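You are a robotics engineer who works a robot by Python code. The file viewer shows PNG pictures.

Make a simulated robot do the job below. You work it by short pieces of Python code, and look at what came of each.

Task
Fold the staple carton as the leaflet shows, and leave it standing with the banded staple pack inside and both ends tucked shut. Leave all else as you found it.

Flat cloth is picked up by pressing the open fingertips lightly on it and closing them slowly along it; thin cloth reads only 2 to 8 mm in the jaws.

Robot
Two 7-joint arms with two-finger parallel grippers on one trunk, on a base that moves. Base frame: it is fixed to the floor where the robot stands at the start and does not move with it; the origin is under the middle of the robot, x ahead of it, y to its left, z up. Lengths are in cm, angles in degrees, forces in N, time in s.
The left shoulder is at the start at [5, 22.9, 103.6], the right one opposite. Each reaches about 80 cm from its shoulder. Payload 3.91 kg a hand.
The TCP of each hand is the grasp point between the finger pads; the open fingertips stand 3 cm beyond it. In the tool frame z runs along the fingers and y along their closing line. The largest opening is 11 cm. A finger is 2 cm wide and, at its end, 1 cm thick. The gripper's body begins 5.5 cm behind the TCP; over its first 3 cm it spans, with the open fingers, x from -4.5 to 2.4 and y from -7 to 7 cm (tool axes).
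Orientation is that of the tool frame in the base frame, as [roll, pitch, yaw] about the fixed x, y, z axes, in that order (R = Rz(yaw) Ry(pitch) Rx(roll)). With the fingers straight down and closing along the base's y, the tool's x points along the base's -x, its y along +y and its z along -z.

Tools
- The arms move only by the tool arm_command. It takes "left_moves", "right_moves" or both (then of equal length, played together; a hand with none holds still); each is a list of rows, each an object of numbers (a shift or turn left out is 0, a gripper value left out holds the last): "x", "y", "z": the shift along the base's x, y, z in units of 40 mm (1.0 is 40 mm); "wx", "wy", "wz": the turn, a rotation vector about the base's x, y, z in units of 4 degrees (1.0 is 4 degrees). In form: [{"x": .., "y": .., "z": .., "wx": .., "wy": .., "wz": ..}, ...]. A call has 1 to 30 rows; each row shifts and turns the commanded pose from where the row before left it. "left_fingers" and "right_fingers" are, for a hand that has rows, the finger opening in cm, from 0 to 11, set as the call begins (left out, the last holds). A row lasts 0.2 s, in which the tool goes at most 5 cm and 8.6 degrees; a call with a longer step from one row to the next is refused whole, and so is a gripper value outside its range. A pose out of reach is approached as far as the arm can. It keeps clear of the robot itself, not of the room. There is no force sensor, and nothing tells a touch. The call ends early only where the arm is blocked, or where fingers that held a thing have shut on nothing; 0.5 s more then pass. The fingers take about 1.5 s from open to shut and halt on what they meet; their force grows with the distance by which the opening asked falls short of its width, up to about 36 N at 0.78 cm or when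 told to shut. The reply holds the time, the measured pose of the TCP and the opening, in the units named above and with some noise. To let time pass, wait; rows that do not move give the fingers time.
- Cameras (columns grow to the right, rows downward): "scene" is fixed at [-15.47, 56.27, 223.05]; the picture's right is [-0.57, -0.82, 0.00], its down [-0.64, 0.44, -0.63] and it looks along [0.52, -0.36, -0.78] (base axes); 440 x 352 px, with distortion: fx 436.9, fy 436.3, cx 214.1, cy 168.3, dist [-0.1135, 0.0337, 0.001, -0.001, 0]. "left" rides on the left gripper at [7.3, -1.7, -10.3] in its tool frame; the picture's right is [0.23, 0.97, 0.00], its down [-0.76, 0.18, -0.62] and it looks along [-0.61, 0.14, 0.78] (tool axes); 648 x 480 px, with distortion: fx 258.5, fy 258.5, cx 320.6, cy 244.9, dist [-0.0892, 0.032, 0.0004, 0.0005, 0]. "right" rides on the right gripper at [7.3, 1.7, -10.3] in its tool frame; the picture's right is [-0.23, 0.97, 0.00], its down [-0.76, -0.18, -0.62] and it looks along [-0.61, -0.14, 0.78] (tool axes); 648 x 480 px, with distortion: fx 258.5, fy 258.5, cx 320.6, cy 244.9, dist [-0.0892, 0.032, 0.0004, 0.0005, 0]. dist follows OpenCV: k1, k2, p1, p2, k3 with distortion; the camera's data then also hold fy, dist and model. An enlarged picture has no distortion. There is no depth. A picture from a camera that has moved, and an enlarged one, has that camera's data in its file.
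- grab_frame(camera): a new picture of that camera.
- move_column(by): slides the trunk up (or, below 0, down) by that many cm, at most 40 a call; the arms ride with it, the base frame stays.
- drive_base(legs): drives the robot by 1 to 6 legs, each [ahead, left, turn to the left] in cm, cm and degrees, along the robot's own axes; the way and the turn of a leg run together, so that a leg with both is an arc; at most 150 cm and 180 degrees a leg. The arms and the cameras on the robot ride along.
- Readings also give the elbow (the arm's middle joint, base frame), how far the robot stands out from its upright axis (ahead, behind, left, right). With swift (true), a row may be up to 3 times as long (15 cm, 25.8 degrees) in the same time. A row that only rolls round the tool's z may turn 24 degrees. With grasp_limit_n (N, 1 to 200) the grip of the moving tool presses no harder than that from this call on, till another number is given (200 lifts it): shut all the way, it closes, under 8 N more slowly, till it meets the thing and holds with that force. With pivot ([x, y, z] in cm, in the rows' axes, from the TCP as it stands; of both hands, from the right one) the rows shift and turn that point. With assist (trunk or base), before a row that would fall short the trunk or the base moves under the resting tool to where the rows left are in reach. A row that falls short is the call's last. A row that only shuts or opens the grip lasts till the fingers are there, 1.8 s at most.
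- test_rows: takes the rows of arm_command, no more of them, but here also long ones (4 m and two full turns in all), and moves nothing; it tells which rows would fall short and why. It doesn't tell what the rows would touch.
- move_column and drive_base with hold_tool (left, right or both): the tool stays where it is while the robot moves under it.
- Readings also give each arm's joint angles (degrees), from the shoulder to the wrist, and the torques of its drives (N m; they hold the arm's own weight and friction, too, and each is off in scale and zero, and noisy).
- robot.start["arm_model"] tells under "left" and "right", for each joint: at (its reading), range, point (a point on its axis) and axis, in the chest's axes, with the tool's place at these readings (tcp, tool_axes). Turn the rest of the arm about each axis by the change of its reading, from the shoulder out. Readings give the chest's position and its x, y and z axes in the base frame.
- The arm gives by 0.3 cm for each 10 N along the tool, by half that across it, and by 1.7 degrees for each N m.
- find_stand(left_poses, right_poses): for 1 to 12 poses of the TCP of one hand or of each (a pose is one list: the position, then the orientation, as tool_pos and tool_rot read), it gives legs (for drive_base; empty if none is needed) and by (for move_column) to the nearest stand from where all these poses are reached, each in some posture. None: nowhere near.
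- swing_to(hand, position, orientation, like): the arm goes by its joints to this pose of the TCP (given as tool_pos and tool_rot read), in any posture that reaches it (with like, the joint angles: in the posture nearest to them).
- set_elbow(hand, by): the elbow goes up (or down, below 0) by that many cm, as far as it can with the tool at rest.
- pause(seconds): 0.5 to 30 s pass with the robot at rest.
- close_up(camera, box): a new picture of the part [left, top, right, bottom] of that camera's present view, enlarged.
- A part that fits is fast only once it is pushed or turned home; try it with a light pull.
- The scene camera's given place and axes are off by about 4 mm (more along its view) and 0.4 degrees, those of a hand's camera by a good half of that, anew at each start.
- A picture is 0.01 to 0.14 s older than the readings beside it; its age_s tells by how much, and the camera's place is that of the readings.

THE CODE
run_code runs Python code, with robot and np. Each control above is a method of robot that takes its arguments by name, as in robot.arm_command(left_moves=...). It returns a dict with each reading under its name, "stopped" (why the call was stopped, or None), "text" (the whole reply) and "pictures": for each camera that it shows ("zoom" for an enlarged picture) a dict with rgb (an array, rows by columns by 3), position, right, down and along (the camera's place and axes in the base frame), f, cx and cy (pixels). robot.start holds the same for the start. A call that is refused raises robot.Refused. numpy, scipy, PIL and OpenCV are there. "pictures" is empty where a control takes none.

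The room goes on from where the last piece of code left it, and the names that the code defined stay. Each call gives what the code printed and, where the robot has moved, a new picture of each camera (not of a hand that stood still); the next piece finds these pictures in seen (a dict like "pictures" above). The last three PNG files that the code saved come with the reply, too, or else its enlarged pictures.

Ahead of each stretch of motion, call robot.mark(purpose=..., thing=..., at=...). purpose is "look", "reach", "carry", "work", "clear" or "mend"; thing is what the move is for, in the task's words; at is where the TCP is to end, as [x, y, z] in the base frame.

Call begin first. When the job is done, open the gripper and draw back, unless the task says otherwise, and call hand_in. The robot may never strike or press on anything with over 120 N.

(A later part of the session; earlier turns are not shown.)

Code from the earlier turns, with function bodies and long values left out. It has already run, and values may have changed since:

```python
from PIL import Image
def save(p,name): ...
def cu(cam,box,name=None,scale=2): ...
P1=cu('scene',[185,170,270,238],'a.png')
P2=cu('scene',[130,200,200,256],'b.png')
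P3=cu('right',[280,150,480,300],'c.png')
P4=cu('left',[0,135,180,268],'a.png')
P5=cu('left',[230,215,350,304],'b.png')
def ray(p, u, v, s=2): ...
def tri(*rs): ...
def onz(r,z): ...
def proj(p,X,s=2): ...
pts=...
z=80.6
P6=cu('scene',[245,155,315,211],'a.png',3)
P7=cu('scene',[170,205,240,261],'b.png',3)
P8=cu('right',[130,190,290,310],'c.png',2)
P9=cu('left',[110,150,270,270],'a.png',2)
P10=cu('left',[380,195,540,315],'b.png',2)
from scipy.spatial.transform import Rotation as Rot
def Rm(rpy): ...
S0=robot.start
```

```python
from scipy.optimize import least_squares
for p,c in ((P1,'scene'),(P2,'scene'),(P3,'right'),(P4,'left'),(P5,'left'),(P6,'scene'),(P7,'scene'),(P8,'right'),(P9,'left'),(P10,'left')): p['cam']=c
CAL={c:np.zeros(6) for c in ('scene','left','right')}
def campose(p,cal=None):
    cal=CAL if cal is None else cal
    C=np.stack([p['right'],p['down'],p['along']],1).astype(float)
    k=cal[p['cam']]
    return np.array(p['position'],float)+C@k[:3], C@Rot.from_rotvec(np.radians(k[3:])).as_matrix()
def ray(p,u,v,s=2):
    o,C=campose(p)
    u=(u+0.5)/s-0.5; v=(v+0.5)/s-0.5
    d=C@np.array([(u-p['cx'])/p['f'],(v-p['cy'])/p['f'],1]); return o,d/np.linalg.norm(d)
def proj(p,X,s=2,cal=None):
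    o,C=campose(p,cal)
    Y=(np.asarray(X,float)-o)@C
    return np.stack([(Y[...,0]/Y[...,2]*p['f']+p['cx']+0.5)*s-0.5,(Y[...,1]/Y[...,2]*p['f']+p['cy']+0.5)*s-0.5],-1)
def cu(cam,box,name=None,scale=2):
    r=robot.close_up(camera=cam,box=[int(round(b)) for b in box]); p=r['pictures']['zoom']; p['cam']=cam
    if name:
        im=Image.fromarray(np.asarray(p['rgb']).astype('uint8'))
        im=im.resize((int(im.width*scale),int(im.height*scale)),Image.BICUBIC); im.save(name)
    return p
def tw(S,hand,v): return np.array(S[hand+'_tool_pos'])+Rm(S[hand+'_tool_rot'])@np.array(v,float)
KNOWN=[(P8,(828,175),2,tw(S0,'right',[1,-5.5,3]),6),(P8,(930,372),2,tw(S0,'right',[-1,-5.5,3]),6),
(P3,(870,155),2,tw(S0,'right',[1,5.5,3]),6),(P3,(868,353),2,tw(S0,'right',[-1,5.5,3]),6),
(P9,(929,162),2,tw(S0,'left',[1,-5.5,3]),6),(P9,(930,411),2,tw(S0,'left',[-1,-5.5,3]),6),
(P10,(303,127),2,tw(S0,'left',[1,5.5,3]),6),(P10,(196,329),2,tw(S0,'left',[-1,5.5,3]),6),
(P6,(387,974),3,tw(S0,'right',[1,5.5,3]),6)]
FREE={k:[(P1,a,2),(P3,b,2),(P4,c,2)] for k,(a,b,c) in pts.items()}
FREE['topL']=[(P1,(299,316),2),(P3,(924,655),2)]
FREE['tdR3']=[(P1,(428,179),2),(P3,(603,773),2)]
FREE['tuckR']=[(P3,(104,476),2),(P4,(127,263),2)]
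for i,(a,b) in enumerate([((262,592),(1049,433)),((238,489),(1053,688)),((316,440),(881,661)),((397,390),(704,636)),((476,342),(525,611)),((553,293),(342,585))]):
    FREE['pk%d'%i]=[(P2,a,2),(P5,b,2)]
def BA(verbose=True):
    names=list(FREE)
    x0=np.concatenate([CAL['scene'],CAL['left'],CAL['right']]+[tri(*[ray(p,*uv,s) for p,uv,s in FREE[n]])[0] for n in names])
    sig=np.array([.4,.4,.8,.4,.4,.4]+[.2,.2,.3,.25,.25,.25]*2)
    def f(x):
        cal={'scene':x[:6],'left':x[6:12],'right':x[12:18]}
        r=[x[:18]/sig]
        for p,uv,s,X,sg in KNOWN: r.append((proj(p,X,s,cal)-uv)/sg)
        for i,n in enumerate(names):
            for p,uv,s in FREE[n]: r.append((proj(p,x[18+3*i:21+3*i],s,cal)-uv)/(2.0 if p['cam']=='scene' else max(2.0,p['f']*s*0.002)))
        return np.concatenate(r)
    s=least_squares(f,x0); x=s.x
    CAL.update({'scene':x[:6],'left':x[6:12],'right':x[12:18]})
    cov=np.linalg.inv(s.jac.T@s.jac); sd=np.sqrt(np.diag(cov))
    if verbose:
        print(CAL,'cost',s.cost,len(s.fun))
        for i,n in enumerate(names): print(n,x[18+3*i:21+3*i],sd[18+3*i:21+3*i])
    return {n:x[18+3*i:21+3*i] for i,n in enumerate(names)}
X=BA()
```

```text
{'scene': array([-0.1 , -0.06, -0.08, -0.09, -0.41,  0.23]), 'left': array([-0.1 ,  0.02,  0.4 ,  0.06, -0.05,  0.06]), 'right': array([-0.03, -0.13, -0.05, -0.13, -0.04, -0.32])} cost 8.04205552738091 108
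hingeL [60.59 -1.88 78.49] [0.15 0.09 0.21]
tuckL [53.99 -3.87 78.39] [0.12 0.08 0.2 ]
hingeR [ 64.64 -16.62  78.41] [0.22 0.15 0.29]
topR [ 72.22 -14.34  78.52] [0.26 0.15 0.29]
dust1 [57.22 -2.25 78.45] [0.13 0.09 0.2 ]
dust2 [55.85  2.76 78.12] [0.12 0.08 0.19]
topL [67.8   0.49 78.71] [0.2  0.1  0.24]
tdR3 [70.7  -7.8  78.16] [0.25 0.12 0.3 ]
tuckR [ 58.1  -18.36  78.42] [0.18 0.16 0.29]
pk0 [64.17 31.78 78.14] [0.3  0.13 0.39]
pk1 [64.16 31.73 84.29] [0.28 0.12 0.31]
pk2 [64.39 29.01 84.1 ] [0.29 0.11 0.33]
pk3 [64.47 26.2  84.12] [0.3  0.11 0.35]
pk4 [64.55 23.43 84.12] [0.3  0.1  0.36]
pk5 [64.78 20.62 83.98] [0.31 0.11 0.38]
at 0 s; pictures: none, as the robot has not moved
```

```python
import cv2
z=78.42
O=onz(ray(P1,458,417),z); E=onz(ray(P1,695,172),z)
u=(E-O)/np.linalg.norm(E-O); v=np.cross([0,0,1],u)
print(O,E,u,v,np.degrees(np.arctan2(v[1],v[0])))
for k,a in {'hingeL':(458,417),'hingeR':(695,172),'topR':(535,74),'topL':(299,316),'tuckL':(602,513),'side_bl':(346,536),'dustroot':(351,528),'dust1':(515,474),'dust2':(429,568),'tdR0':(527,81),'tdR1':(458,50),'tdR2':(377,133),'tdR3':(428,179),'tlid_tuckR':(301,100),'tlid_tuckL':(54,333),'tl1':(244,91),'tl2':(39,290),'tdL':(224,283),'b1':(668,515),'b2':(790,372)}.items():
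    q=onz(ray(P1,*a),z); print(k,q,np.round([(q-O)@u,(q-O)@v],2))
print('pack')
for a in [(144,366),(238,489),(533,130),(553,293),(461,176)]: print(onz(ray(P2,*a),84.1))
for a in [(158,561),(1053,688)]: print(onz(ray(P5,*a),84.1))
for a in [(243,313),(1049,433)]: print(onz(ray(P5,*a),78.05))
print('table edge')
for a in [(0,320),(1295,302)]: print(onz(ray(P4,*a),78.05))
for a in [(0,567),(1295,15)]: print(onz(ray(P3,*a),78.05))
print(onz(ray(P9,1295,196),78.05),onz(ray(P8,1295,347),78.05),onz(ray(P8,0,895),78.05))
def rect(p,O,u,v,ur,vr,k,name):
    us=np.arange(ur[0],ur[1],1/k);vs=np.arange(vr[1],vr[0],-1/k)
    U,V=np.meshgrid(us,vs); Q=O+U[...,None]*u+V[...,None]*v
    m=proj(p,Q,1).astype('float32')
    im=cv2.remap(np.asarray(p['rgb']).astype('uint8'),m[...,0],m[...,1],cv2.INTER_CUBIC)
    Image.fromarray(im).save(name); return im
rect(P1,O,u,v,(-10,20),(-12,20),30,'a.png')
Pw=cu('scene',[90,100,330,292])
im=rect(Pw,np.array([0,0,78.05]),np.array([0,-1.,0]),np.array([1.,0,0]),(-55,65),(35,110),10,'b.png');
```

```text
[60.58 -1.96 78.42] [ 64.65 -16.65  78.42] [ 0.27 -0.96  0.  ] [ 0.96  0.27 -0.  ] 15.491999096850737
hingeL [60.58 -1.96 78.42] [0. 0.]
hingeR [ 64.65 -16.65  78.42] [15.24 -0.  ]
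topR [ 72.34 -14.35  78.42] [15.08  8.03]
topL [67.98  0.38 78.42] [-0.28  7.76]
tuckL [53.93 -3.9  78.42] [ 0.09 -6.92]
side_bl [58.65  4.65 78.42] [-6.89 -0.09]
dustroot [58.83  4.29 78.42] [-6.5  -0.01]
dust1 [57.23 -2.23 78.42] [-0.64 -3.3 ]
dust2 [55.71  2.9  78.42] [-5.99 -3.39]
tdR0 [ 72.24 -13.87  78.42] [14.59  8.06]
tdR1 [ 75.16 -12.5   78.42] [14.05 11.24]
tdR2 [73.58 -7.31 78.42] [ 8.63 11.1 ]
tdR3 [70.51 -7.66 78.42] [8.14 8.05]
tlid_tuckR [76.73 -5.75 78.42] [ 7.96 14.55]
tlid_tuckL [72.81  8.7  78.42] [-7.01 14.63]
tl1 [78.44 -4.11 78.42] [ 6.83 16.64]
tl2 [74.88  8.08 78.42] [-5.86 16.46]
tdL [70.98  1.91 78.42] [-0.95 11.05]
b1 [52.43 -5.89 78.42] [ 1.61 -8.9 ]
b2 [ 54.9  -13.75  78.42] [ 9.84 -8.63]
pack
[69.52 31.97 84.1 ]
[64.26 31.71 84.1 ]
[70.07 18.11 84.1 ]
[64.72 20.65 84.1 ]
[69.9  20.79 84.1 ]
[64.78 17.88 84.1 ]
[64.36 31.78 84.1 ]
[64.75 17.89 78.05]
[64.25 31.8  78.05]
table edge
[ 60.54 -22.29  78.05]
[53.47  6.21 78.05]
[ 60.35 -21.76  78.05]
[53.11  7.33 78.05]
[50.13 19.62 78.05] [ 59.83 -19.69  78.05] [ 68.91 -56.62  78.05]
at 0 s; pictures: a.png, b.png
```

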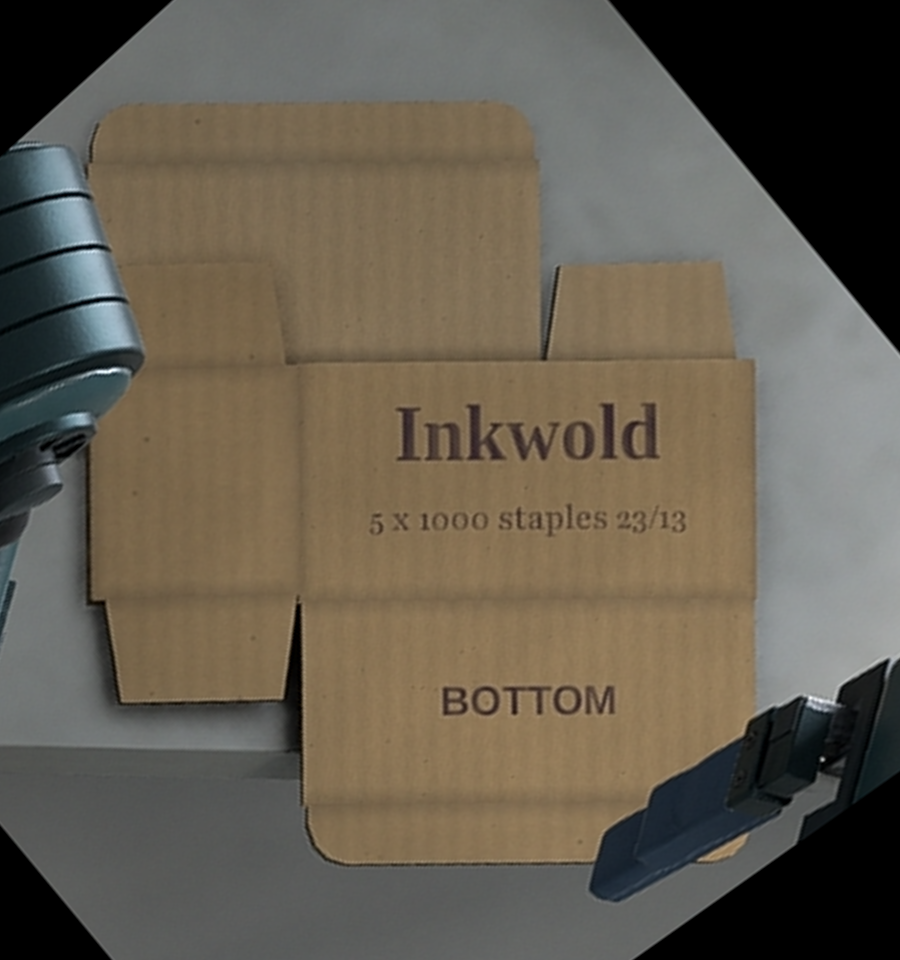

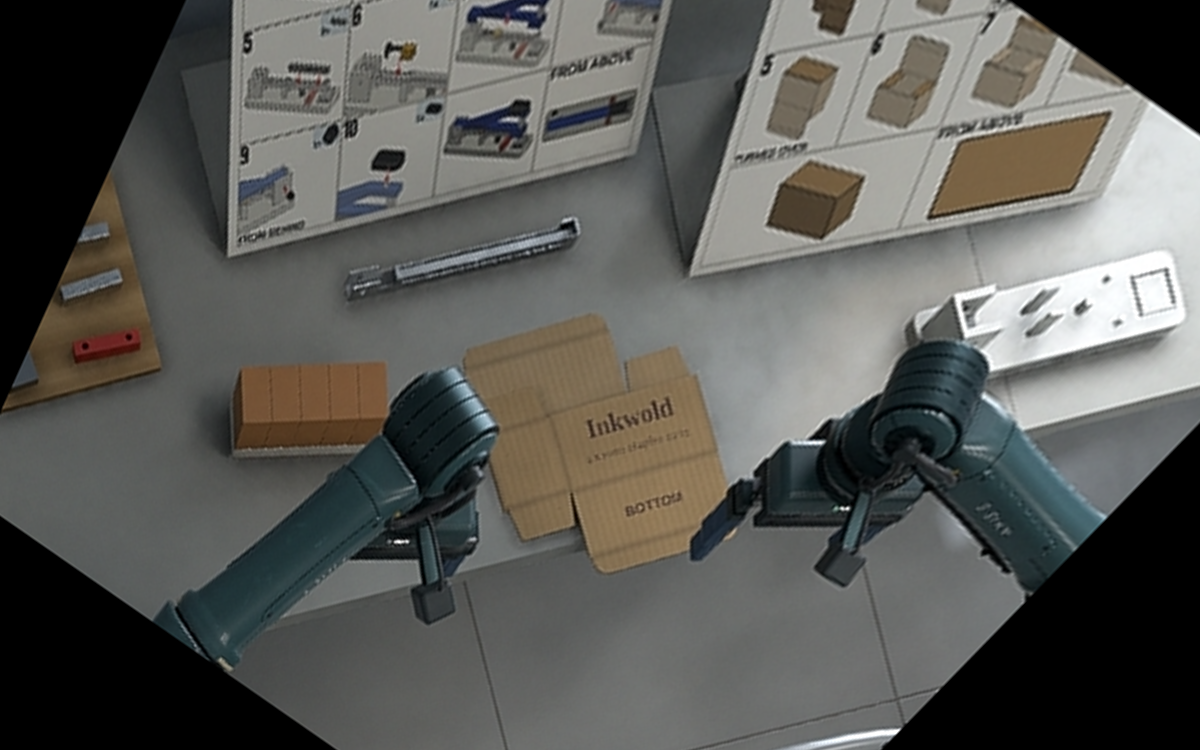

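```python
AM=robot.start['arm_model']
def rv(axis,deg): 
    axis=np.asarray(axis,float); return Rot.from_rotvec(axis/np.linalg.norm(axis)*np.radians(deg)).as_matrix()
def rod(k,t):
    K=np.array([[0,-k[2],k[1]],[k[2],0,-k[0]],[-k[1],k[0],0]]); return np.eye(3)+np.sin(t)*K+(1-np.cos(t))*K@K
MOD={h:dict(at=np.array(m['at']),pt=np.array(m['point']),ax=np.array(m['axis'])/np.linalg.norm(m['axis'],axis=1)[:,None],tcp=np.array(m['tcp']),R=np.array(m['tool_axes']).T,rg=np.array(m['range'])) for h,m in AM.items()}
def fk(h,q):
    m=MOD[h];R=np.eye(3);t=np.zeros(3);P=[];A=[]
    for i in range(7):
        P.append(R@m['pt'][i]+t);A.append(R@m['ax'][i])
        Ri=rod(m['ax'][i],np.radians(q[i]-m['at'][i]))
        t=t+R@(m['pt'][i]-Ri@m['pt'][i]);R=R@Ri
    return R@m['tcp']+t,R@m['R'],np.array(P),np.array(A)
def ik(h,p,R,q0,it=60,center=0.05):
    m=MOD[h];q=np.array(q0,float);mid=m['rg'].mean(1);half=(m['rg'][:,1]-m['rg'][:,0])/2
    for k in range(it):
        t,Rc,P,A=fk(h,q)
        e=np.r_[(p-t)/20,Rot.from_matrix(R@Rc.T).as_rotvec()]
        J=np.r_[np.cross(A,t-P).T/20,A.T]
        Jp=J.T@np.linalg.inv(J@J.T+1e-3*np.eye(6))
        s=(q-mid)/half
        dq=Jp@e+(np.eye(7)-Jp@J)@(-center*4*s**5)*(k<it-5)
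        dq*=min(1,0.3/np.abs(dq).max()) if np.abs(dq).max()>0 else 1
        q=np.clip(q+np.degrees(dq),m['rg'][:,0],m['rg'][:,1])
    t,Rc,P,A=fk(h,q)
    return q,np.linalg.norm(p-t),np.degrees(np.linalg.norm(Rot.from_matrix(R@Rc.T).as_rotvec())),P
def az(d): return np.array([np.cos(np.radians(d)),np.sin(np.radians(d)),0])
Z=np.array([0,0,1.])
def Rxz(x,z):
    z=np.asarray(z,float);z=z/np.linalg.norm(z);x=np.asarray(x,float);x=x-z*(x@z);x/=np.linalg.norm(x);return np.stack([x,np.cross(z,x),z],1)
def T(p,R=np.eye(3)):
    M=np.eye(4);M[:3,:3]=R;M[:3,3]=p;return M
inv=np.linalg.inv
def interp(A,B,s):
    return T(A[:3,3]*(1-s)+B[:3,3]*s,Rot.from_rotvec(Rot.from_matrix(B[:3,:3]@A[:3,:3].T).as_rotvec()*s).as_matrix()@A[:3,:3])
def dist(A,B): return np.linalg.norm(A[:3,3]-B[:3,3]),np.degrees(Rot.from_matrix(B[:3,:3]@A[:3,:3].T).magnitude())
def simseq(h,seq,stand,q0,verbose=True):
    C=T([stand[0],stand[1],stand[3]],rv(Z,stand[2]));q=np.array(q0,float)
    t,R,_,_=fk(h,q);cur=C@T(t,R)
    for name,G in seq:
        d,a=dist(cur,G);n=int(max(d/4,a/10))+1;worst=0
        for i in range(1,n+1):
            M=inv(C)@interp(cur,G,i/n);q,ep,er,P=ik(h,M[:3,3],M[:3,:3],q,it=12);worst=max(worst,ep,er)
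        cur=G
        if verbose: print(h[0],name.ljust(9),np.round(q).astype(int),'err %.1f %.1f worst %.1f'%(ep,er,worst),'elbow',np.round(C[:3,:3]@P[3]+C[:3,3]),'wrist',np.round(C[:3,:3]@P[5]+C[:3,3]))
    return q
ZT=78.05;BL=15.15;BW=7.0;BH=7.9
# box frame: axes a,h,n ; origin at centre of the box
def Tbox(c,a,h): return T(c,np.stack([a,h,np.cross(a,h)],1))
tau=np.radians(15)
GR=T([5.8,0.5,0],Rxz([0,1,0],[-np.cos(tau),-np.sin(tau),0]))
# end frames: axes a,e,w ; origin at the middle of lid hinge
ETOP=T([0,BH/2,-BW/2]);EBOT=T([0,-BH/2,BW/2],rv([1,0,0],180))
def Lend(a,e,w,tilt=0,lean=0):
    R=rv([1,0,0],tilt)@rv([0,0,1],lean)@Rxz([-1,0,0],[0,-1,0])
    return T(np.array([a,e,w])-3*R[:,2],R)
def plan(camside=1,oaz=0,psi=65,et=40):
    L=[];Rr=[]
    g=O+7.6*u-8.5*v
    R1=Rxz(camside*u,v)
    L+=[('pre',T(g-6*v,R1)),('grip',T(g,R1))]
    h=az(oaz);B0=Tbox(np.array([63,-6,ZT+BL/2]),Z,h)
    GL=T([0,-BH/2-8.5,BW/2],Rxz([camside,0,0],[0,1,0]))
    L+=[('roll',T([0,0,8])@B0@GL),('press',B0@GL),('off',B0@GL@T([0,0,-6]))]
    Rr+=[('mid',T([50,-25,108],Rxz(az(90),-Z))),('pre',B0@GR@T([0,0,-7])),('grip',B0@GR)]
    a=-az(psi);a1=a*np.cos(np.radians(15))+Z*np.sin(np.radians(15));n=np.cross(a,Z);up=np.cross(n,a1)
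    e=rv(a1,et)@up;B1=Tbox(np.array([60,-3,94]),a1,-e)
    Rr+=[('bot',B1@GR)]
    for nm,ar in (('dustR',(9,1,3.5,10)),('dustL',(-9,1,3.5,10)),('fork',(0,9.5,0,0)),('fold',(0,5.3,-4,70)),('V',(0,1,5,15))): L.append((nm,B1@EBOT@Lend(*ar)))
    B2=Tbox(np.array([64,-2,ZT+BH/2]),a,Z)
    Rr+=[('stand',B2@GR)]
    L+=[('pack',T([67.2,24.9,86],Rxz(az(92),-Z))),('packup',T([67.2,24.9,99],Rxz(az(92),-Z)))]
    for nm,ar in (('over',(0,10,3.5,0)),('dustR',(9,1,3.5,10)),('dustL',(-9,1,3.5,10)),('fork',(0,9.5,0,0)),('fold',(0,5.3,-4,70)),('V',(0,1,5,15))): L.append((nm,B2@ETOP@Lend(*ar)))
    return L,Rr
for cs in (1,-1):
    L,Rr=plan(cs)
    simseq('left',L,(13,-3,0,112),S0['left_joint angles'])
simseq('right',Rr,(13,-3,0,112),S0['right_joint angles']);
```

```text
l pre       [  60  -23 -141   71 -164  115   49] err 7.4 8.1 worst 8.1 elbow [42.  7. 97.] wrist [ 34. -14.  76.]
l grip      [  65  -23 -141   68 -164  115   48] err 4.2 4.9 worst 5.7 elbow [43.  7. 99.] wrist [ 38. -14.  77.]
l roll      [ 107  -23 -141  125 -146  115  163] err 1.7 5.2 worst 5.2 elbow [ 45.   7. 119.] wrist [32. -2. 94.]
l press     [  88  -21 -147  113 -160  115  158] err 3.1 9.5 worst 9.5 elbow [ 46.   8. 110.] wrist [31. -3. 86.]
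l off       [  85  -23 -147  118 -150  115  167] err 5.6 19.6 worst 19.6 elbow [ 46.   7. 108.] wrist [27. -2. 86.]
l dustR     [  60   16  -61  132 -148   95  160] err 0.0 0.0 worst 12.2 elbow [45. 27. 98.] wrist [ 40.   2. 114.]
l dustL     [  38   43  -36  129 -133   73  132] err 0.0 0.0 worst 0.0 elbow [34. 40. 94.] wrist [ 47.  18. 109.]
l fork      [  73   37  -48  129 -110   91  151] err 0.0 0.0 worst 0.0 elbow [ 43.  37. 106.] wrist [ 45.  12. 122.]
l fold      [  -9  -22  -18  128 -151   22   58] err 0.0 0.0 worst 16.4 elbow [15.  8. 83.] wrist [42.  7. 98.]
l V         [  28   18  -36  138 -157   90  130] err 0.0 0.0 worst 11.0 elbow [34. 29. 87.] wrist [ 41.  10. 109.]
l pack      [  72   43  -75   78 -103   90  125] err 0.0 0.0 worst 0.0 elbow [ 41.  40. 105.] wrist [ 67.  25. 105.]
l packup    [ 99  44 -92  78 -85  95 126] err 0.0 0.0 worst 0.0 elbow [ 41.  40. 115.] wrist [ 67.  25. 118.]
l over      [ 105   10 -102   73  -73   86  126] err 0.0 0.0 worst 0.0 elbow [ 48.  23. 120.] wrist [ 64.  -2. 118.]
l dustR     [  96    4 -103   84  -91   72  146] err 0.0 0.0 worst 0.0 elbow [ 49.  20. 115.] wrist [ 57.  -9. 109.]
l dustL     [ 91  26 -97  84 -94  75 124] err 0.0 0.0 worst 0.0 elbow [ 47.  32. 112.] wrist [ 64.   8. 109.]
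l fork      [101   4 -98  61 -77  89 121] err 0.0 0.0 worst 0.0 elbow [ 49.  20. 117.] wrist [ 67.  -3. 117.]
l fold      [  47   23  -64  107 -164   56  145] err 4.2 15.5 worst 15.5 elbow [40. 30. 93.] wrist [52.  4. 99.]
l V         [  75   21  -78   96 -115   87  137] err 0.0 0.0 worst 4.1 elbow [ 47.  29. 105.] wrist [ 57.   1. 108.]
l pre       [  61  -23 -141   72 -164  115 -130] err 7.5 7.0 worst 7.5 elbow [42.  7. 97.] wrist [ 34. -14.  76.]
l grip      [  65  -23 -141   69 -164  115 -132] err 4.3 4.8 worst 5.7 elbow [43.  7. 99.] wrist [ 38. -14.  77.]
l roll      [ 109  -23 -142  124 -143  115  -14] err 1.4 3.8 worst 3.8 elbow [ 45.   7. 120.] wrist [32. -2. 94.]
l press     [  91  -23 -147  113 -154  115  -17] err 2.2 8.7 worst 8.7 elbow [ 46.   7. 111.] wrist [31. -4. 87.]
l off       [  87  -23 -147  117 -145  115   -8] err 5.4 19.6 worst 19.6 elbow [ 46.   7. 109.] wrist [28. -2. 87.]
l dustR     [ 129   16 -120  132 -136   48 -144] err 0.0 0.0 worst 14.8 elbow [ 42.  27. 130.] wrist [ 40.   2. 114.]
l dustL     [ 125   47 -137  129 -146   29 -169] err 0.0 0.0 worst 0.0 elbow [ 37.  42. 123.] wrist [ 47.  18. 109.]
l fork      [ 170   10 -147  130 -139   -8 -133] err 7.9 11.6 worst 11.6 elbow [ 25.  24. 142.] wrist [ 42.   8. 123.]
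l fold      [ 131  -23 -147  130 -164  111  -73] err 6.4 12.3 worst 28.9 elbow [ 40.   7. 129.] wrist [ 38.   2. 100.]
l V         [ 116   36 -123  138 -155   51 -153] err 0.0 0.0 worst 18.4 elbow [ 42.  37. 122.] wrist [ 41.  10. 109.]
l pack      [  91   43 -105   78  -86   76 -172] err 0.1 61.8 worst 61.8 elbow [ 42.  40. 112.] wrist [ 67.  25. 105.]
l packup    [  96   44  -89   78  -87   96 -172] err 0.1 61.5 worst 61.5 elbow [ 41.  40. 115.] wrist [ 67.  25. 118.]
l over      [  94   11  -84   74  -88   97 -172] err 0.1 59.8 worst 59.9 elbow [ 49.  24. 114.] wrist [ 64.  -2. 118.]
l dustR     [  95    4 -102   84  -92   73 -172] err 0.0 42.2 worst 55.6 elbow [ 49.  20. 114.] wrist [ 57.  -9. 109.]
l dustL     [  95   26 -104   84  -90   71 -172] err 0.1 64.0 worst 64.0 elbow [ 47.  32. 114.] wrist [ 64.   8. 109.]
l fork      [  95    5  -88   61  -87   95 -172] err 0.1 66.7 worst 66.7 elbow [ 49.  20. 115.] wrist [ 67.  -3. 117.]
l fold      [ 104   15 -131  107 -164   55 -145] err 4.0 14.7 worst 60.8 elbow [ 48.  26. 118.] wrist [52.  3. 99.]
l V         [ 108   16 -119   96  -87   55 -172] err 0.0 44.3 worst 44.3 elbow [ 47.  27. 120.] wrist [ 57.   1. 108.]
r mid       [ 124   55 -101  117  -65   97  -29] err 0.0 0.0 worst 0.0 elbow [ 34. -50. 123.] wrist [ 50. -25. 127.]
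r pre       [ 102    5 -106   54  -60   96   47] err 0.0 0.0 worst 0.0 elbow [ 48. -27. 118.] wrist [ 70.  -6. 117.]
r grip      [  96    8 -105   62  -67   89   52] err 0.0 0.0 worst 0.0 elbow [ 49. -28. 114.] wrist [ 68.  -6. 110.]
r bot       [ 42  51 -61 110 -38  23  59] err 0.0 0.0 worst 0.0 elbow [ 33. -49.  97.] wrist [ 53. -27.  96.]
r stand     [ 28  37 -51  97 -78  25 -61] err 0.0 0.0 worst 0.0 elbow [ 31. -43.  90.] wrist [ 54. -24.  87.]
at 0 s; pictures: none, as the robot has not moved
```

```python
def Tof(S,h): return T(S[h+'_tool_pos'],Rm(S[h+'_tool_rot']))
CMD={h:Tof(S0,h) for h in ('left','right')}
def row(A,B):
    d=(B[:3,3]-A[:3,3])/4;w=np.degrees(Rot.from_matrix(B[:3,:3]@A[:3,:3].T).as_rotvec())/4
    return dict(x=float(d[0]),y=float(d[1]),z=float(d[2]),wx=float(w[0]),wy=float(w[1]),wz=float(w[2]))
def rows(A,seq):
    out=[]
    for B in seq: out.append(row(A,B));A=B
    return out
def test(left=None,right=None):
    kw={}
    if left is not None: kw['left_moves']=rows(CMD['left'],left)
    if right is not None: kw['right_moves']=rows(CMD['right'],right)
    try:
        r=robot.test_rows(**kw);print(r['text']);return r
    except robot.Refused as e: print('refused',e)
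for cs in (1,-1):
    L,Rr=plan(cs)
    r=test(left=[m for n,m in L[:5]])
print(r.keys())
r=test(right=[m for n,m in L[:2]])
r=test(right=[m for n,m in Rr[:4]])
```

```text
left hand would fall short: row 1, 2 (row 1: joint 2, 5 at its end (1 is at the shoulder); short by 2.0 cm and 5.0 degrees; another posture of the arm reaches the last pose; with assist the robot looks for a place from which the rows are in reach)
left hand would fall short: row 1, 2 (row 1: joint 2, 5 at its end (1 is at the shoulder); short by 2.8 cm and 6.0 degrees; another posture of the arm reaches the last pose; with assist the robot looks for a place from which the rows are in reach)
dict_keys(['stopped', 'text', 'left hand would fall short', 'pictures'])
every row is in reach
right hand would fall short: row 2, 3, 4 (row 2: joint 6 at its end (1 is at the shoulder); short by 9.5 cm and 33.0 degrees; another posture of the arm reaches the last pose; with assist the robot looks for a place from which the rows are in reach)
at 0 s; pictures: scene
```

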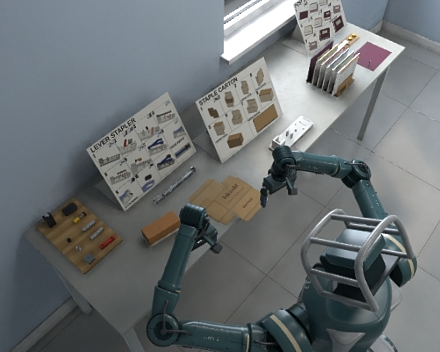

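```python
def plan(camside=1,oaz=-5,psi=65,et=25,gam=22,ug=6.0):
    L=[];Rr=[]
    gm=np.radians(gam)
    zt=np.array([np.sin(gm),np.cos(gm),0])
    GL=T(np.array([ug-BL/2,-BH/2-5.75,BW/2])-3*zt,Rxz([camside,0,0],zt))
    Bf=Tbox(O+BL/2*u+BH/2*v-BW/2*Z,u,v)
    L+=[('pre',Bf@GL@T([0,0,-6])),('grip',Bf@GL)]
    h=az(oaz);B0=Tbox(np.array([62.5,-8,ZT+BL/2]),Z,h)
    L+=[('roll',T([0,0,8])@B0@GL),('press',B0@GL),('off',B0@GL@T([0,0,-5]))]
    Rr+=[('mid',T([55,-25,108],Rxz(az(90),-Z))),('pre',B0@GR@T([0,0,-7])),('grip',B0@GR)]
    a=-az(psi);a1=a*np.cos(np.radians(15))+Z*np.sin(np.radians(15));n=np.cross(a,Z);up=np.cross(n,a1)
    e=rv(a1,et)@up;B1=Tbox(np.array([63,-7,94]),a1,-e)
    Rr+=[('bot',B1@GR)]
    for nm,ar in (('dustR',(9,1,3.5,10)),('dustL',(-9,1,3.5,10)),('fork',(0,7.5,0,0)),('fold',(0,5.3,-4,65)),('V',(0,1,5,15))): L.append((nm,B1@EBOT@Lend(*ar)))
    B2=Tbox(np.array([64,-2,ZT+BH/2]),a,Z)
    Rr+=[('stand',B2@GR)]
    L+=[('pack',T([67.2,24.9,86],Rxz(az(92),-Z))),('packup',T([67.2,24.9,99],Rxz(az(92),-Z)))]
    for nm,ar in (('over',(0,10,3.5,0)),('dustR',(9,1,3.5,10)),('dustL',(-9,1,3.5,10)),('fork',(0,7.5,0,0)),('fold',(0,5.3,-4,65)),('V',(0,1,5,15))): L.append((nm,B2@ETOP@Lend(*ar)))
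    return L,Rr
for st in [(13,-7,5,108)]:
    L,Rr=plan(1,psi=55)
    simseq('left',L,st,S0['left_joint angles'])
    simseq('right',Rr,st,S0['right_joint angles'])
def p6(M): return [float(x) for x in np.r_[M[:3,3],Rot.from_matrix(M[:3,:3]).as_euler('xyz',degrees=True)]]
r=robot.find_stand(left_poses=[p6(m) for n,m in L[:4]+L[7:9]+L[10:13]+L[15:17]],right_poses=[p6(m) for n,m in Rr[1:]]);print(r['text'])
# test with the real controller, poses shifted to as they would be seen from the new stand
def shifted(seq,st): 
    C=T([0.04,-0.02,103.75],rv(Z,0.2))@inv(T([st[0],st[1],st[3]],rv(Z,st[2])));return [C@m for n,m in seq]
test(left=shifted(L[:12],st));test(right=shifted(Rr,st));
```

```text
l pre       [  82  -23 -147  108 -164  115   66] err 1.5 11.0 worst 33.5 elbow [ 45.   6. 103.] wrist [30. -8. 80.]
l grip      [  86  -23 -147  101 -164  110   65] err 0.5 8.5 worst 8.6 elbow [ 45.   6. 105.] wrist [35. -9. 80.]
l roll      [ 100  -23 -147  120 -164  115  165] err 6.5 25.2 worst 25.2 elbow [ 45.   6. 111.] wrist [32. -4. 86.]
l press     [  85  -23 -147  106 -164  115  166] err 6.4 30.6 worst 30.6 elbow [ 45.   6. 104.] wrist [31. -8. 80.]
l off       [  76  -23 -147  108 -164  115  166] err 8.9 40.1 worst 40.1 elbow [ 44.   6. 100.] wrist [26. -8. 79.]
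l dustR     [  89   19  -70  109 -103   76  144] err 0.0 0.0 worst 30.2 elbow [ 45.  27. 108.] wrist [ 49.  -1. 118.]
l dustL     [ 86  37 -75  96 -91  65 113] err 0.0 0.0 worst 0.0 elbow [ 40.  36. 107.] wrist [ 59.  13. 113.]
l fork      [104  25 -79  87 -76  78 119] err 0.0 0.0 worst 0.0 elbow [ 43.  30. 115.] wrist [ 59.   6. 125.]
l fold      [  37   12  -35  119 -162   49  123] err 0.0 0.0 worst 0.0 elbow [35. 23. 85.] wrist [ 49.   6. 105.]
l V         [  67   26  -51  113 -113   82  128] err 0.0 0.0 worst 0.0 elbow [42. 31. 98.] wrist [ 52.   7. 114.]
l pack      [ 87  39 -91  71 -91  87 119] err 0.0 0.0 worst 0.0 elbow [ 40.  37. 107.] wrist [ 67.  25. 105.]
l packup    [106  37 -99  68 -79  96 117] err 0.0 0.0 worst 0.0 elbow [ 39.  36. 115.] wrist [ 67.  25. 118.]
l over      [ 109    8 -101   70  -69   89  109] err 0.0 0.0 worst 0.0 elbow [ 45.  21. 118.] wrist [ 64.  -2. 118.]
l dustR     [ 101    7 -102   90  -85   72  132] err 0.0 0.0 worst 0.0 elbow [ 46.  21. 114.] wrist [ 56.  -7. 109.]
l dustL     [ 95  22 -97  75 -86  76 103] err 0.0 0.0 worst 0.0 elbow [ 44.  28. 110.] wrist [ 66.   8. 109.]
l fork      [103   2 -98  58 -75  91 106] err 0.0 0.0 worst 0.0 elbow [ 46.  18. 115.] wrist [ 67.  -4. 115.]
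l fold      [  61   28  -69  105 -152   48  132] err 0.0 0.0 worst 0.0 elbow [40. 31. 95.] wrist [ 54.   5. 101.]
l V         [  85   22  -83   94 -102   83  122] err 0.0 0.0 worst 0.0 elbow [ 44.  29. 106.] wrist [ 58.   2. 108.]
r mid       [ 128   49 -103  106  -62   99  -29] err 0.0 0.0 worst 0.0 elbow [ 39. -50. 121.] wrist [ 55. -25. 127.]
r pre       [ 108   11 -106   61  -56   96   57] err 0.0 0.0 worst 0.0 elbow [ 50. -31. 117.] wrist [ 70.  -9. 117.]
r grip      [ 101   15 -105   70  -62   89   62] err 0.0 0.0 worst 0.0 elbow [ 50. -33. 113.] wrist [ 68.  -8. 110.]
r bot       [ 48  60 -67 122 -45  -1  87] err 0.0 0.0 worst 0.0 elbow [ 35. -54.  97.] wrist [ 51. -28.  96.]
r stand     [  69   46 -106  112  -40  -23  -69] err 0.0 0.0 worst 0.0 elbow [ 43. -48.  99.] wrist [ 50. -22.  87.]
legs: [[22.5, -30.0, 0.0], [0.0, 0.0, 15.0]]
by: 10.0
left hand would fall short: row 1, 2, 3, 4, 5, 6, 7, 8, 9, 10, 11, 12 (row 1: joint 4 at its end (1 is at the shoulder); short by 23.1 cm and 61.0 degrees; another posture of the arm reaches the last pose; with assist the robot looks for a place from which the rows are in reach)
every row is in reach
at 0 s; pictures: scene
```

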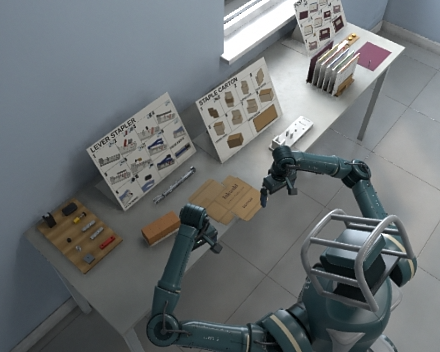

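```python
def tq(left=None,right=None):
    kw={}
    if left is not None: kw['left_moves']=rows(CMD['left'],left)
    if right is not None: kw['right_moves']=rows(CMD['right'],right)
    try: t=robot.test_rows(**kw)['text']
    except robot.Refused as e: t='refused '+str(e)
    return t.split('; another')[0].split('; with assist')[0].replace(' (1 is at the shoulder)','')
for st in [(0.04,-0.02,0.2,103.75),(7,-7,15,103.75),(7,-7,15,110),(12,-12,15,110),(13,-7,5,112),(15,-15,15,112)]:
    for gam,ug,oaz in [(0,7.6,-25),(12,7,-25),(22,6,-25)]:
        L,Rr=plan(1,psi=55,gam=gam,ug=ug,oaz=oaz)
        print(st,gam,'|',tq(left=shifted(L[:12],st)))
    print('   R:',tq(right=shifted(Rr,st)))
```

```text
(0.04, -0.02, 0.2, 103.75) 0 | left hand would fall short: row 1, 2, 3, 4, 5, 6, 11, 12 (row 1: joint 2, 5 at its end; short by 2.0 cm and 5.0 degrees; no clear posture reaches the last pose from here; it does with the base 10.0 cm ahead and 0.0 to the left; it does with the tool turned by [1.0, -30.0, 0.0] degrees about the base axes
(0.04, -0.02, 0.2, 103.75) 12 | left hand would fall short: row 3, 4, 5, 6, 11, 12 (row 3: joint 3, 5 at its end; short by 10.7 cm and 59.0 degrees; no clear posture reaches the last pose from here; it does with the base 10.0 cm ahead and 0.0 to the left; it does with the tool turned by [1.0, -30.0, 0.0] degrees about the base axes
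(0.04, -0.02, 0.2, 103.75) 22 | left hand would fall short: row 1, 2, 3, 4, 5, 6, 11, 12 (row 1: joint 5 at its end; short by 15.3 cm and 41.0 degrees; no clear posture reaches the last pose from here; it does with the base 10.0 cm ahead and 0.0 to the left; it does with the tool turned by [1.0, -30.0, 0.0] degrees about the base axes
   R: right hand would fall short: row 2, 3, 4 (row 2: joint 6 at its end; short by 9.5 cm and 52.0 degrees
(7, -7, 15, 103.75) 0 | left hand would fall short: row 1, 2, 3, 4, 5, 6, 7, 8, 9, 10, 11, 12 (row 1: joint 2, 5 at its end; short by 4.6 cm and 12.0 degrees; no clear posture reaches the last pose from here; it does with the base 10.0 cm ahead and 0.0 to the left; it does with the tool turned by [16.0, -25.0, 0.0] degrees about the base axes
(7, -7, 15, 103.75) 12 | left hand would fall short: row 1, 2, 3, 4, 5, 6, 7, 8, 9, 10, 11, 12 (row 1: joint 5 at its end; short by 16.7 cm and 39.0 degrees; no clear posture reaches the last pose from here; it does with the base 10.0 cm ahead and 0.0 to the left; it does with the tool turned by [16.0, -25.0, 0.0] degrees about the base axes
(7, -7, 15, 103.75) 22 | left hand would fall short: row 1, 2, 3, 6, 7, 8, 9, 10, 11, 12 (row 1: joint 5 at its end; short by 15.7 cm and 37.0 degrees; no clear posture reaches the last pose from here; it does with the base 10.0 cm ahead and 0.0 to the left; it does with the tool turned by [16.0, -25.0, 0.0] degrees about the base axes
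   R: every row is in reach
(7, -7, 15, 110) 0 | left hand would fall short: row 1, 2, 3, 4, 5, 6, 7, 8, 9, 10, 11, 12 (row 1: joint 2, 5 at its end; short by 6.9 cm and 16.0 degrees; no clear posture reaches the last pose from here; it does with the base 10.0 cm ahead and 0.0 to the left; it does with the tool turned by [16.0, -25.0, 0.0] degrees about the base axes
(7, -7, 15, 110) 12 | left hand would fall short: row 1, 2, 3, 4, 5, 6, 7, 8, 9, 10, 11, 12 (row 1: joint 5 at its end; short by 20.4 cm and 46.0 degrees; no clear posture reaches the last pose from here; it does with the base 10.0 cm ahead and 0.0 to the left; it does with the tool turned by [16.0, -25.0, 0.0] degrees about the base axes
(7, -7, 15, 110) 22 | left hand would fall short: row 1, 2, 3, 6, 7, 8, 9, 10, 11, 12 (row 1: joint 5 at its end; short by 18.6 cm and 41.0 degrees; no clear posture reaches the last pose from here; it does with the base 10.0 cm ahead and 0.0 to the left; it does with the tool turned by [16.0, -25.0, 0.0] degrees about the base axes
   R: every row is in reach
(12, -12, 15, 110) 0 | left hand would fall short: row 1, 2, 3, 4, 5, 6 (row 1: joint 4 at its end; short by 25.5 cm and 63.0 degrees
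(12, -12, 15, 110) 12 | left hand would fall short: row 1, 2, 3, 6, 7, 8, 9, 10, 11, 12 (row 1: joint 4 at its end; short by 23.3 cm and 57.0 degrees
(12, -12, 15, 110) 22 | left hand would fall short: row 1, 2, 3 (row 1: joint 4, 5 at its end; short by 17.1 cm and 41.0 degrees
   R: every row is in reach
(13, -7, 5, 112) 0 | left hand would fall short: row 1, 2, 3, 4, 5, 6 (row 1: joint 4 at its end; short by 27.3 cm and 70.0 degrees
(13, -7, 5, 112) 12 | left hand would fall short: row 1, 2, 3, 4, 5, 6 (row 1: joint 4 at its end; short by 26.4 cm and 67.0 degrees
(13, -7, 5, 112) 22 | left hand would fall short: row 1, 2, 3, 5 (row 1: joint 4 at its end; short by 24.6 cm and 61.0 degrees
   R: every row is in reach
(15, -15, 15, 112) 0 | left hand would fall short: row 1, 2, 3, 4, 5, 6 (row 1: joint 4 at its end; short by 28.1 cm and 71.0 degrees
(15, -15, 15, 112) 12 | left hand would fall short: row 1, 2, 3, 6, 7, 8, 9 (row 1: joint 4 at its end; short by 26.0 cm and 64.0 degrees
(15, -15, 15, 112) 22 | left hand would fall short: row 1, 2, 3 (row 1: joint 4 at its end; short by 23.3 cm and 57.0 degrees
   R: every row is in reach
at 0 s; pictures: scene
```

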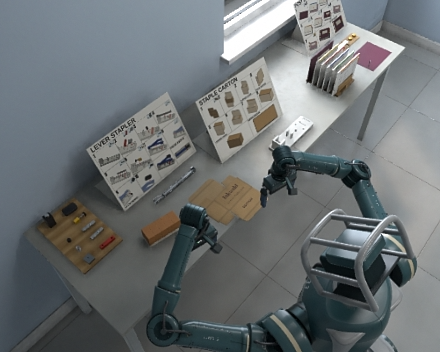

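```python
def ikw(h,G,st,q0,it=100):
    C=T([st[0],st[1],st[3]],rv(Z,st[2]));M=inv(C)@G
    return ik(h,M[:3,3],M[:3,:3],q0,it=it)
for st,gam,ug in [((10,-8,10,108),12,7),((10,-8,10,108),0,7.6)]:
    L,Rr=plan(1,psi=60,gam=gam,ug=ug,oaz=-15)
    q,ep,er,P=ikw('left',L[0][1],st,[50,10,-60,100,-30,-70,-120])
    simseq('left',L,st,q)
simseq('right',Rr,st,S0['right_joint angles'])
print(tq(right=shifted(Rr,st)))
Pr=cu('scene',[240,192,440,352],'a.png')
```

```text
l pre       [  43    0 -109   95  -48 -101 -171] err 0.0 0.0 worst 0.0 elbow [31. 17. 85.] wrist [ 29. -12.  78.]
l grip      [  49   -1 -109   88  -40  -95 -165] err 0.0 0.0 worst 0.0 elbow [34. 17. 87.] wrist [ 35. -12.  78.]
l roll      [ 35  30 -79 124 -59 -59 -93] err 0.0 0.0 worst 0.0 elbow [24. 32. 85.] wrist [33.  3. 88.]
l press     [ 25  29 -78 112 -75 -54 -79] err 0.0 0.0 worst 0.0 elbow [21. 31. 83.] wrist [33.  3. 80.]
l off       [ 18  34 -78 117 -83 -55 -78] err 0.0 0.0 worst 0.0 elbow [17. 32. 82.] wrist [29.  5. 79.]
l dustR     [ 77   6 -57  98  65 -88 -43] err 0.0 0.0 worst 0.0 elbow [ 41.  22. 102.] wrist [ 49.  -2. 118.]
l dustL     [ 80  27 -66  87  82 -71 -68] err 0.0 0.0 worst 0.0 elbow [ 37.  32. 104.] wrist [ 58.  13. 113.]
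l fork      [ 98  15 -70  76  96 -84 -63] err 0.0 0.0 worst 0.0 elbow [ 40.  27. 113.] wrist [ 58.   6. 125.]
l fold      [ 64  24 -66 109   4 -41 -15] err 0.0 0.0 worst 0.0 elbow [35. 31. 96.] wrist [ 48.   5. 105.]
l V         [ 88  27 -76 103  77 -63 -46] err 0.0 0.0 worst 0.0 elbow [ 37.  32. 107.] wrist [ 50.   6. 114.]
l pack      [ 86  24 -88  49  87 -88 -73] err 0.0 0.0 worst 0.0 elbow [ 38.  31. 106.] wrist [ 67.  25. 105.]
l packup    [100  22 -90  45  94 -99 -74] err 0.0 0.0 worst 0.0 elbow [ 38.  30. 113.] wrist [ 67.  25. 118.]
l over      [102  -2 -92  51 101 -96 -76] err 0.0 0.0 worst 0.0 elbow [ 41.  17. 115.] wrist [ 64.  -2. 118.]
l dustR     [ 93  -1 -93  75  88 -80 -54] err 0.0 0.0 worst 0.0 elbow [ 42.  19. 110.] wrist [ 56.  -8. 109.]
l dustL     [ 90  11 -88  60  87 -82 -81] err 0.0 0.0 worst 0.0 elbow [ 41.  25. 108.] wrist [ 65.   8. 109.]
l fork      [ 97 -13 -87  32  93 -97 -85] err 0.0 0.0 worst 0.0 elbow [ 42.  12. 112.] wrist [ 67.  -4. 115.]
l fold      [ 72  21 -81  94  29 -42 -39] err 0.0 0.0 worst 0.0 elbow [37. 30. 99.] wrist [ 53.   4. 101.]
l V         [ 87  13 -85  82  79 -80 -62] err 0.0 0.0 worst 0.0 elbow [ 40.  26. 106.] wrist [ 58.   2. 108.]
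l pre       [  37  -10 -103   82  -50 -107 -172] err 0.0 1.0 worst 1.0 elbow [30. 11. 83.] wrist [ 30. -18.  78.]
l grip      [  42   -9 -101   77  -44 -100 -169] err 0.0 0.0 worst 0.0 elbow [32. 12. 85.] wrist [ 36. -17.  78.]
l roll      [  42   30  -79  132  -35  -67 -105] err 0.0 0.0 worst 0.0 elbow [27. 32. 88.] wrist [33.  4. 94.]
l press     [ 32  31 -81 121 -51 -59 -96] err 0.0 0.0 worst 0.0 elbow [23. 32. 85.] wrist [33.  4. 86.]
l off       [ 24  36 -81 129 -57 -60 -97] err 0.0 0.0 worst 0.0 elbow [19. 34. 84.] wrist [28.  5. 86.]
l dustR     [ 81   8 -62  98  69 -83 -42] err 0.0 0.0 worst 0.0 elbow [ 41.  23. 104.] wrist [ 49.  -2. 118.]
l dustL     [ 82  27 -68  87  83 -70 -68] err 0.0 0.0 worst 0.0 elbow [ 37.  33. 105.] wrist [ 58.  13. 113.]
l fork      [ 99  15 -71  76  96 -84 -63] err 0.0 0.0 worst 0.0 elbow [ 39.  27. 113.] wrist [ 58.   6. 125.]
l fold      [ 64  24 -66 109   4 -41 -15] err 0.0 0.0 worst 0.0 elbow [35. 31. 96.] wrist [ 48.   5. 105.]
l V         [ 88  27 -77 103  77 -63 -46] err 0.0 0.0 worst 0.0 elbow [ 37.  32. 107.] wrist [ 50.   6. 114.]
l pack      [ 86  24 -88  49  87 -88 -73] err 0.0 0.0 worst 0.0 elbow [ 38.  31. 106.] wrist [ 67.  25. 105.]
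l packup    [100  22 -90  45  94 -99 -74] err 0.0 0.0 worst 0.0 elbow [ 38.  30. 113.] wrist [ 67.  25. 118.]
l over      [102  -2 -92  51 101 -96 -76] err 0.0 0.0 worst 0.0 elbow [ 41.  17. 115.] wrist [ 64.  -2. 118.]
l dustR     [ 93  -1 -93  75  88 -80 -54] err 0.0 0.0 worst 0.0 elbow [ 42.  19. 110.] wrist [ 56.  -8. 109.]
l dustL     [ 90  11 -88  60  87 -82 -81] err 0.0 0.0 worst 0.0 elbow [ 41.  25. 108.] wrist [ 65.   8. 109.]
l fork      [ 97 -13 -87  32  93 -97 -85] err 0.0 0.0 worst 0.0 elbow [ 42.  12. 112.] wrist [ 67.  -4. 115.]
l fold      [ 72  21 -81  94  29 -42 -39] err 0.0 0.0 worst 0.0 elbow [37. 30. 99.] wrist [ 53.   4. 101.]
l V         [ 87  13 -85  82  79 -80 -62] err 0.0 0.0 worst 0.0 elbow [ 40.  26. 106.] wrist [ 58.   2. 108.]
r mid       [ 128   52 -103  103  -64  101  -29] err 0.0 0.0 worst 0.0 elbow [ 39. -50. 120.] wrist [ 55. -25. 127.]
r pre       [ 107   17 -105   59  -57   96   66] err 0.0 0.0 worst 0.0 elbow [ 49. -32. 116.] wrist [ 69. -10. 117.]
r grip      [ 100   20 -104   68  -63   89   70] err 0.0 0.0 worst 0.0 elbow [ 49. -33. 113.] wrist [ 68.  -9. 110.]
r bot       [ 41  61 -55 115 -32   9  74] err 0.0 0.0 worst 0.0 elbow [ 35. -54.  96.] wrist [ 53. -29.  96.]
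r stand     [  29   44  -52  107 -124   16   -7] err 0.0 0.0 worst 0.0 elbow [ 35. -48.  88.] wrist [ 52. -23.  87.]
every row is in reach
at 0 s; pictures: scene, a.png
```

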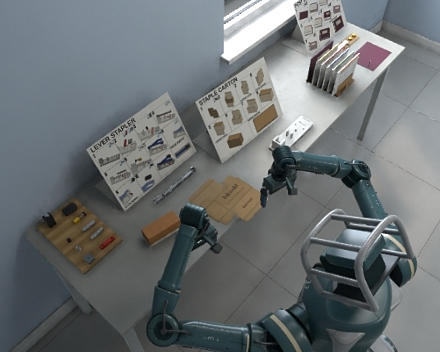

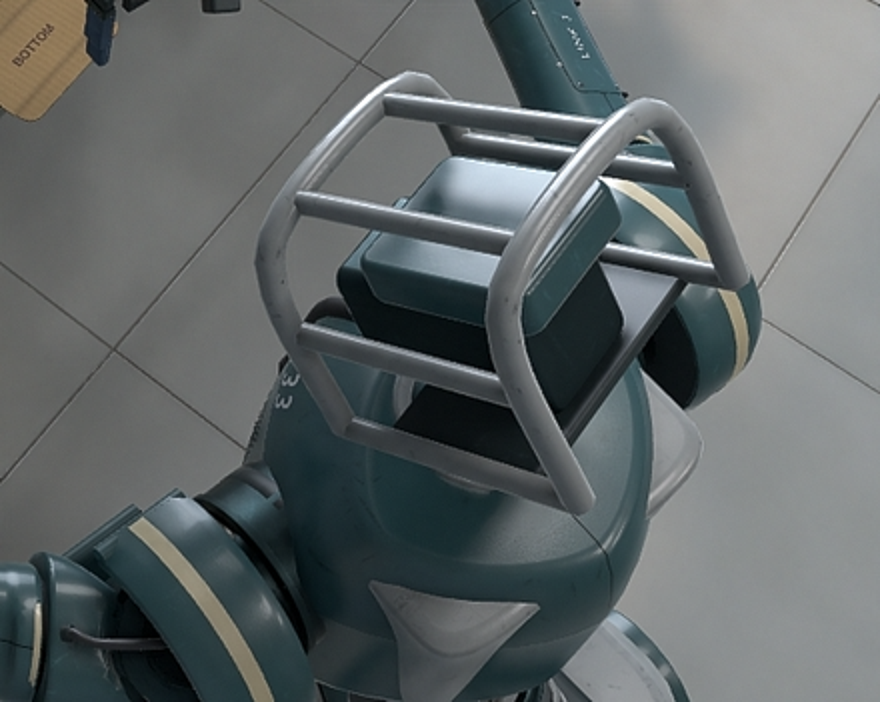

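```python
st0=(0.06,0.11,0.2,103.75)
L,Rr=plan(1,psi=60,gam=14,ug=7,oaz=-15)
Gs=L[1][1]@T([0,0,-7]);Gs[2,3]+=4
print(p6(Gs))
for q0 in ([50,10,-60,100,-30,-70,-120],[30,-10,-60,100,-90,-70,-120],[20,-20,-30,80,-100,-50,-100]):
    C=T([st0[0],st0[1],st0[3]],rv(Z,st0[2]));M=inv(C)@Gs
    q,ep,er,P=ik('left',M[:3,3],M[:3,:3],q0,it=40,center=0.01);print(np.round(q),ep,er,P[3]+C[:3,3],P[5]+C[:3,3])
q,ep,er,P=ikw('left',Gs,st0,[30,-10,-60,100,-90,-70,-120]);print(np.round(q))
QL=q.copy()
qa=np.array(S0['left_joint angles'])
for s in np.linspace(0,1,11):
    t,R,P,A=fk('left',qa*(1-s)+q*s);print(np.round(t+C[:3,3]),R[:,2],np.round(P[5]+C[:3,3]))
simseq('left',L[1:4],st0,q);
```

```text
[46.912345127533456, -10.506041071835943, 82.42000000000002, -90.0, 0.0, -88.50800090314927]
[  63.   -6. -106.   89.  -24. -103. -168.] 1.464821375527116e-14 2.6160388404069082e-14 [32.16 17.82 89.48] [ 27.88 -11.1   82.43]
[  61.   -5. -103.   89.  -28. -102. -170.] 1.2809491335957507e-14 4.518060211323479e-14 [31.58 18.16 88.3 ] [ 27.88 -11.1   82.43]
[ -23.  -23.  -24.   97. -143.  -11. -172.] 14.514419094129453 19.610486179020132 [-4.43 10.16 77.1 ] [23.22 -0.37 71.75]
[  76.  -11. -119.   89.   -6. -107. -154.]
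[ 41.  25. 105.] [-0.  0. -1.] [ 41.  25. 124.]
[ 43.  15. 102.] [-0.02 -0.31 -0.95] [ 43.  21. 120.]
[ 44.   5. 100.] [-0.05 -0.6  -0.8 ] [ 45.  17. 115.]
[ 45.  -3. 100.] [-0.05 -0.81 -0.59] [ 46.  12. 111.]
[ 46. -10.  99.] [ 0.03 -0.93 -0.35] [ 46.   8. 106.]
[ 48. -15.  98.] [ 0.2  -0.97 -0.16] [ 44.   4. 101.]
[ 50. -17.  96.] [ 0.42 -0.91 -0.03] [42.  0. 97.]
[ 52. -18.  93.] [ 0.65 -0.76  0.01] [40. -3. 93.]
[ 52. -17.  89.] [ 0.84 -0.54  0.  ] [36. -6. 89.]
[ 51. -14.  85.] [ 0.96 -0.27 -0.02] [32. -9. 85.]
[ 47. -11.  82.] [1.   0.02 0.  ] [ 28. -11.  82.]
l grip      [  69  -10 -116   72  -13  -91 -153] err 0.0 0.0 worst 0.0 elbow [33. 16. 92.] wrist [ 35. -11.  78.]
l roll      [ 49  22 -78 110 -49 -66 -92] err 0.0 0.0 worst 0.0 elbow [28. 33. 85.] wrist [33.  3. 88.]
l press     [ 39  20 -78 101 -63 -60 -82] err 0.0 0.0 worst 0.0 elbow [24. 32. 81.] wrist [33.  3. 80.]
at 0 s; pictures: none, as the robot has not moved
```

```python
ST=dict(S0)
def dense(keys,n=24):
    out=[keys[0]]
    for A,B in zip(keys[:-1],keys[1:]): out+=[interp(A,B,i/n) for i in range(1,n+1)]
    return out
def blend(keys,r=0.5,n=16):
    # corners rounded by quadratic Beziers; r = fraction (scalar or per inner key, pairs allowed)
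    out=[keys[0]]
    for i in range(1,len(keys)-1):
        ri=r[i-1] if isinstance(r,list) else r
        ra,rb=ri if isinstance(ri,tuple) else (ri,ri)
        A=interp(keys[i],keys[i-1],ra);B=interp(keys[i],keys[i+1],rb)
        out+=dense([out[-1],A],n)[1:]
        out+=[interp(interp(A,keys[i],s),interp(keys[i],B,s),s) for s in np.linspace(0,1,n+1)[1:]]
    out+=dense([out[-1],keys[-1]],n)[1:]
    return out
def cost(D,vm,wm): return np.array([max(d/vm,a/wm,1e-9) for d,a in (dist(A,B) for A,B in zip(D[:-1],D[1:]))])
def prof(total,N=None,ease=True):
    if N is None: N=max(1,int(np.ceil(total+(1.0 if ease and total>2 else 0))))
    w=np.ones(N)
    if ease and N>3: w[0]=w[-1]=0.5
    return np.cumsum(w)/w.sum()
def sample(D,c,fr):
    s=np.r_[0,np.cumsum(c)];out=[]
    for f in fr:
        x=np.interp(f*s[-1],s,np.arange(len(D)));i=min(int(x),len(D)-2);out.append(interp(D[i],D[i+1],x-i))
    return out
def timed(D,vm=3.5,wm=8.0,N=None):
    c=cost(D,vm,wm);return sample(D,c,prof(c.sum(),N))
def show(r):
    for h in ('left','right'):
        M=Tof(r,h);e=M[:3,3]-CMD[h][:3,3]
        print(h[0],'pos',M[:3,3],'err',e,'%.1fdeg'%dist(M,CMD[h])[1],'grip',r[h+'_grip_width'],'q',np.round(r[h+'_joint angles']).astype(int))
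    if r['stopped']: print('STOPPED',r['stopped'])
def go(left=None,right=None,lf=None,rf=None,quiet=False,**extra):
    global ST
    N=max(len(left or []),len(right or []))
    seqs={h:(s+[s[-1]]*(N-len(s))) for h,s in (('left',left),('right',right)) if s}
    for k in range(0,N,30):
        kw=dict(extra)
        for h,s in seqs.items(): kw[h+'_moves']=rows(CMD[h],s[k:k+30])
        if k==0:
            if lf is not None: kw['left_fingers']=lf
            if rf is not None: kw['right_fingers']=rf
        r=robot.arm_command(**kw);ST=r
        for h,s in seqs.items(): CMD[h]=s[k:k+30][-1]
        short=[kk for kk in r if 'short' in kk]
        if r['stopped'] or short:
            print(r['text']);show(r)
            for h in seqs: CMD[h]=Tof(r,h)
            raise RuntimeError('stopped')
    if not quiet: show(r)
    return r
def mark(purpose,thing,M): robot.mark(purpose=purpose,thing=thing,at=[float(x) for x in M[:3,3]])
W=T([50,-33,101],Rxz(az(-15),-Z))
Wm=T([48.5,-24,100.5],Rxz(az(82),-Z))
seq=timed(blend([CMD['right'],Wm,W]),3.5,8.3);print(len(seq),tq(right=seq))
if 'every' in tq(right=seq):
    mark('reach','staple carton',W)
    r=go(left=[CMD['left']],right=seq,lf=3.0);print(r['text'])
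```

```text
25 every row is in reach
l pos [ 40.81  25.27 104.8 ] err [-0.01  0.    0.  ] 0.1deg grip 3.05 q [ 108   53  -75  103  -71  115 -124]
r pos [ 49.9  -33.22 101.11] err [-0.1  -0.22  0.11] 0.1deg grip 11.01 q [115  52 -97  81 -76 104  45]
clock: 5.5
left_tool_pos: [40.81, 25.27, 104.8]
left_tool_rot: [-179.9, 0.1, 180.0]
left_grip_width: 3.05
left_joint angles: [108.1, 53.0, -75.3, 102.9, -71.4, 115.1, -124.4]
left_joint torques: [9.98, -1.81, 5.46, -2.26, 0.12, 0.11, 0.24]
left_elbow: [23.97, 46.56, 110.23]
right_tool_pos: [49.9, -33.22, 101.11]
right_tool_rot: [-179.9, 0.0, -15.0]
right_grip_width: 11.01
right_joint angles: [115.0, 51.7, -97.4, 81.3, -76.3, 104.4, 45.2]
right_joint torques: [10.81, -2.74, 6.42, -1.15, 0.17, -0.24, -0.11]
right_elbow: [23.88, -46.07, 112.03]
left joints allow a turn about the tool's z of: [40.0, -300.0]
right joints allow a turn about the tool's z of: [130.0, -210.0]
trunk travel left (down, up): [-25.6, 24.7]
robot x, y, heading: [0.04, -0.02, 0.2]
stands out: [59.3, 29.5, 53.3, 52.3]
chest position: [0.06, 0.11, 103.75]
chest axes: [[1.0, 0.0, 0.0], [0.0, 1.0, 0.0], [0.0, 0.0, 1.0]]
at 6 s; pictures: scene, right, left
```

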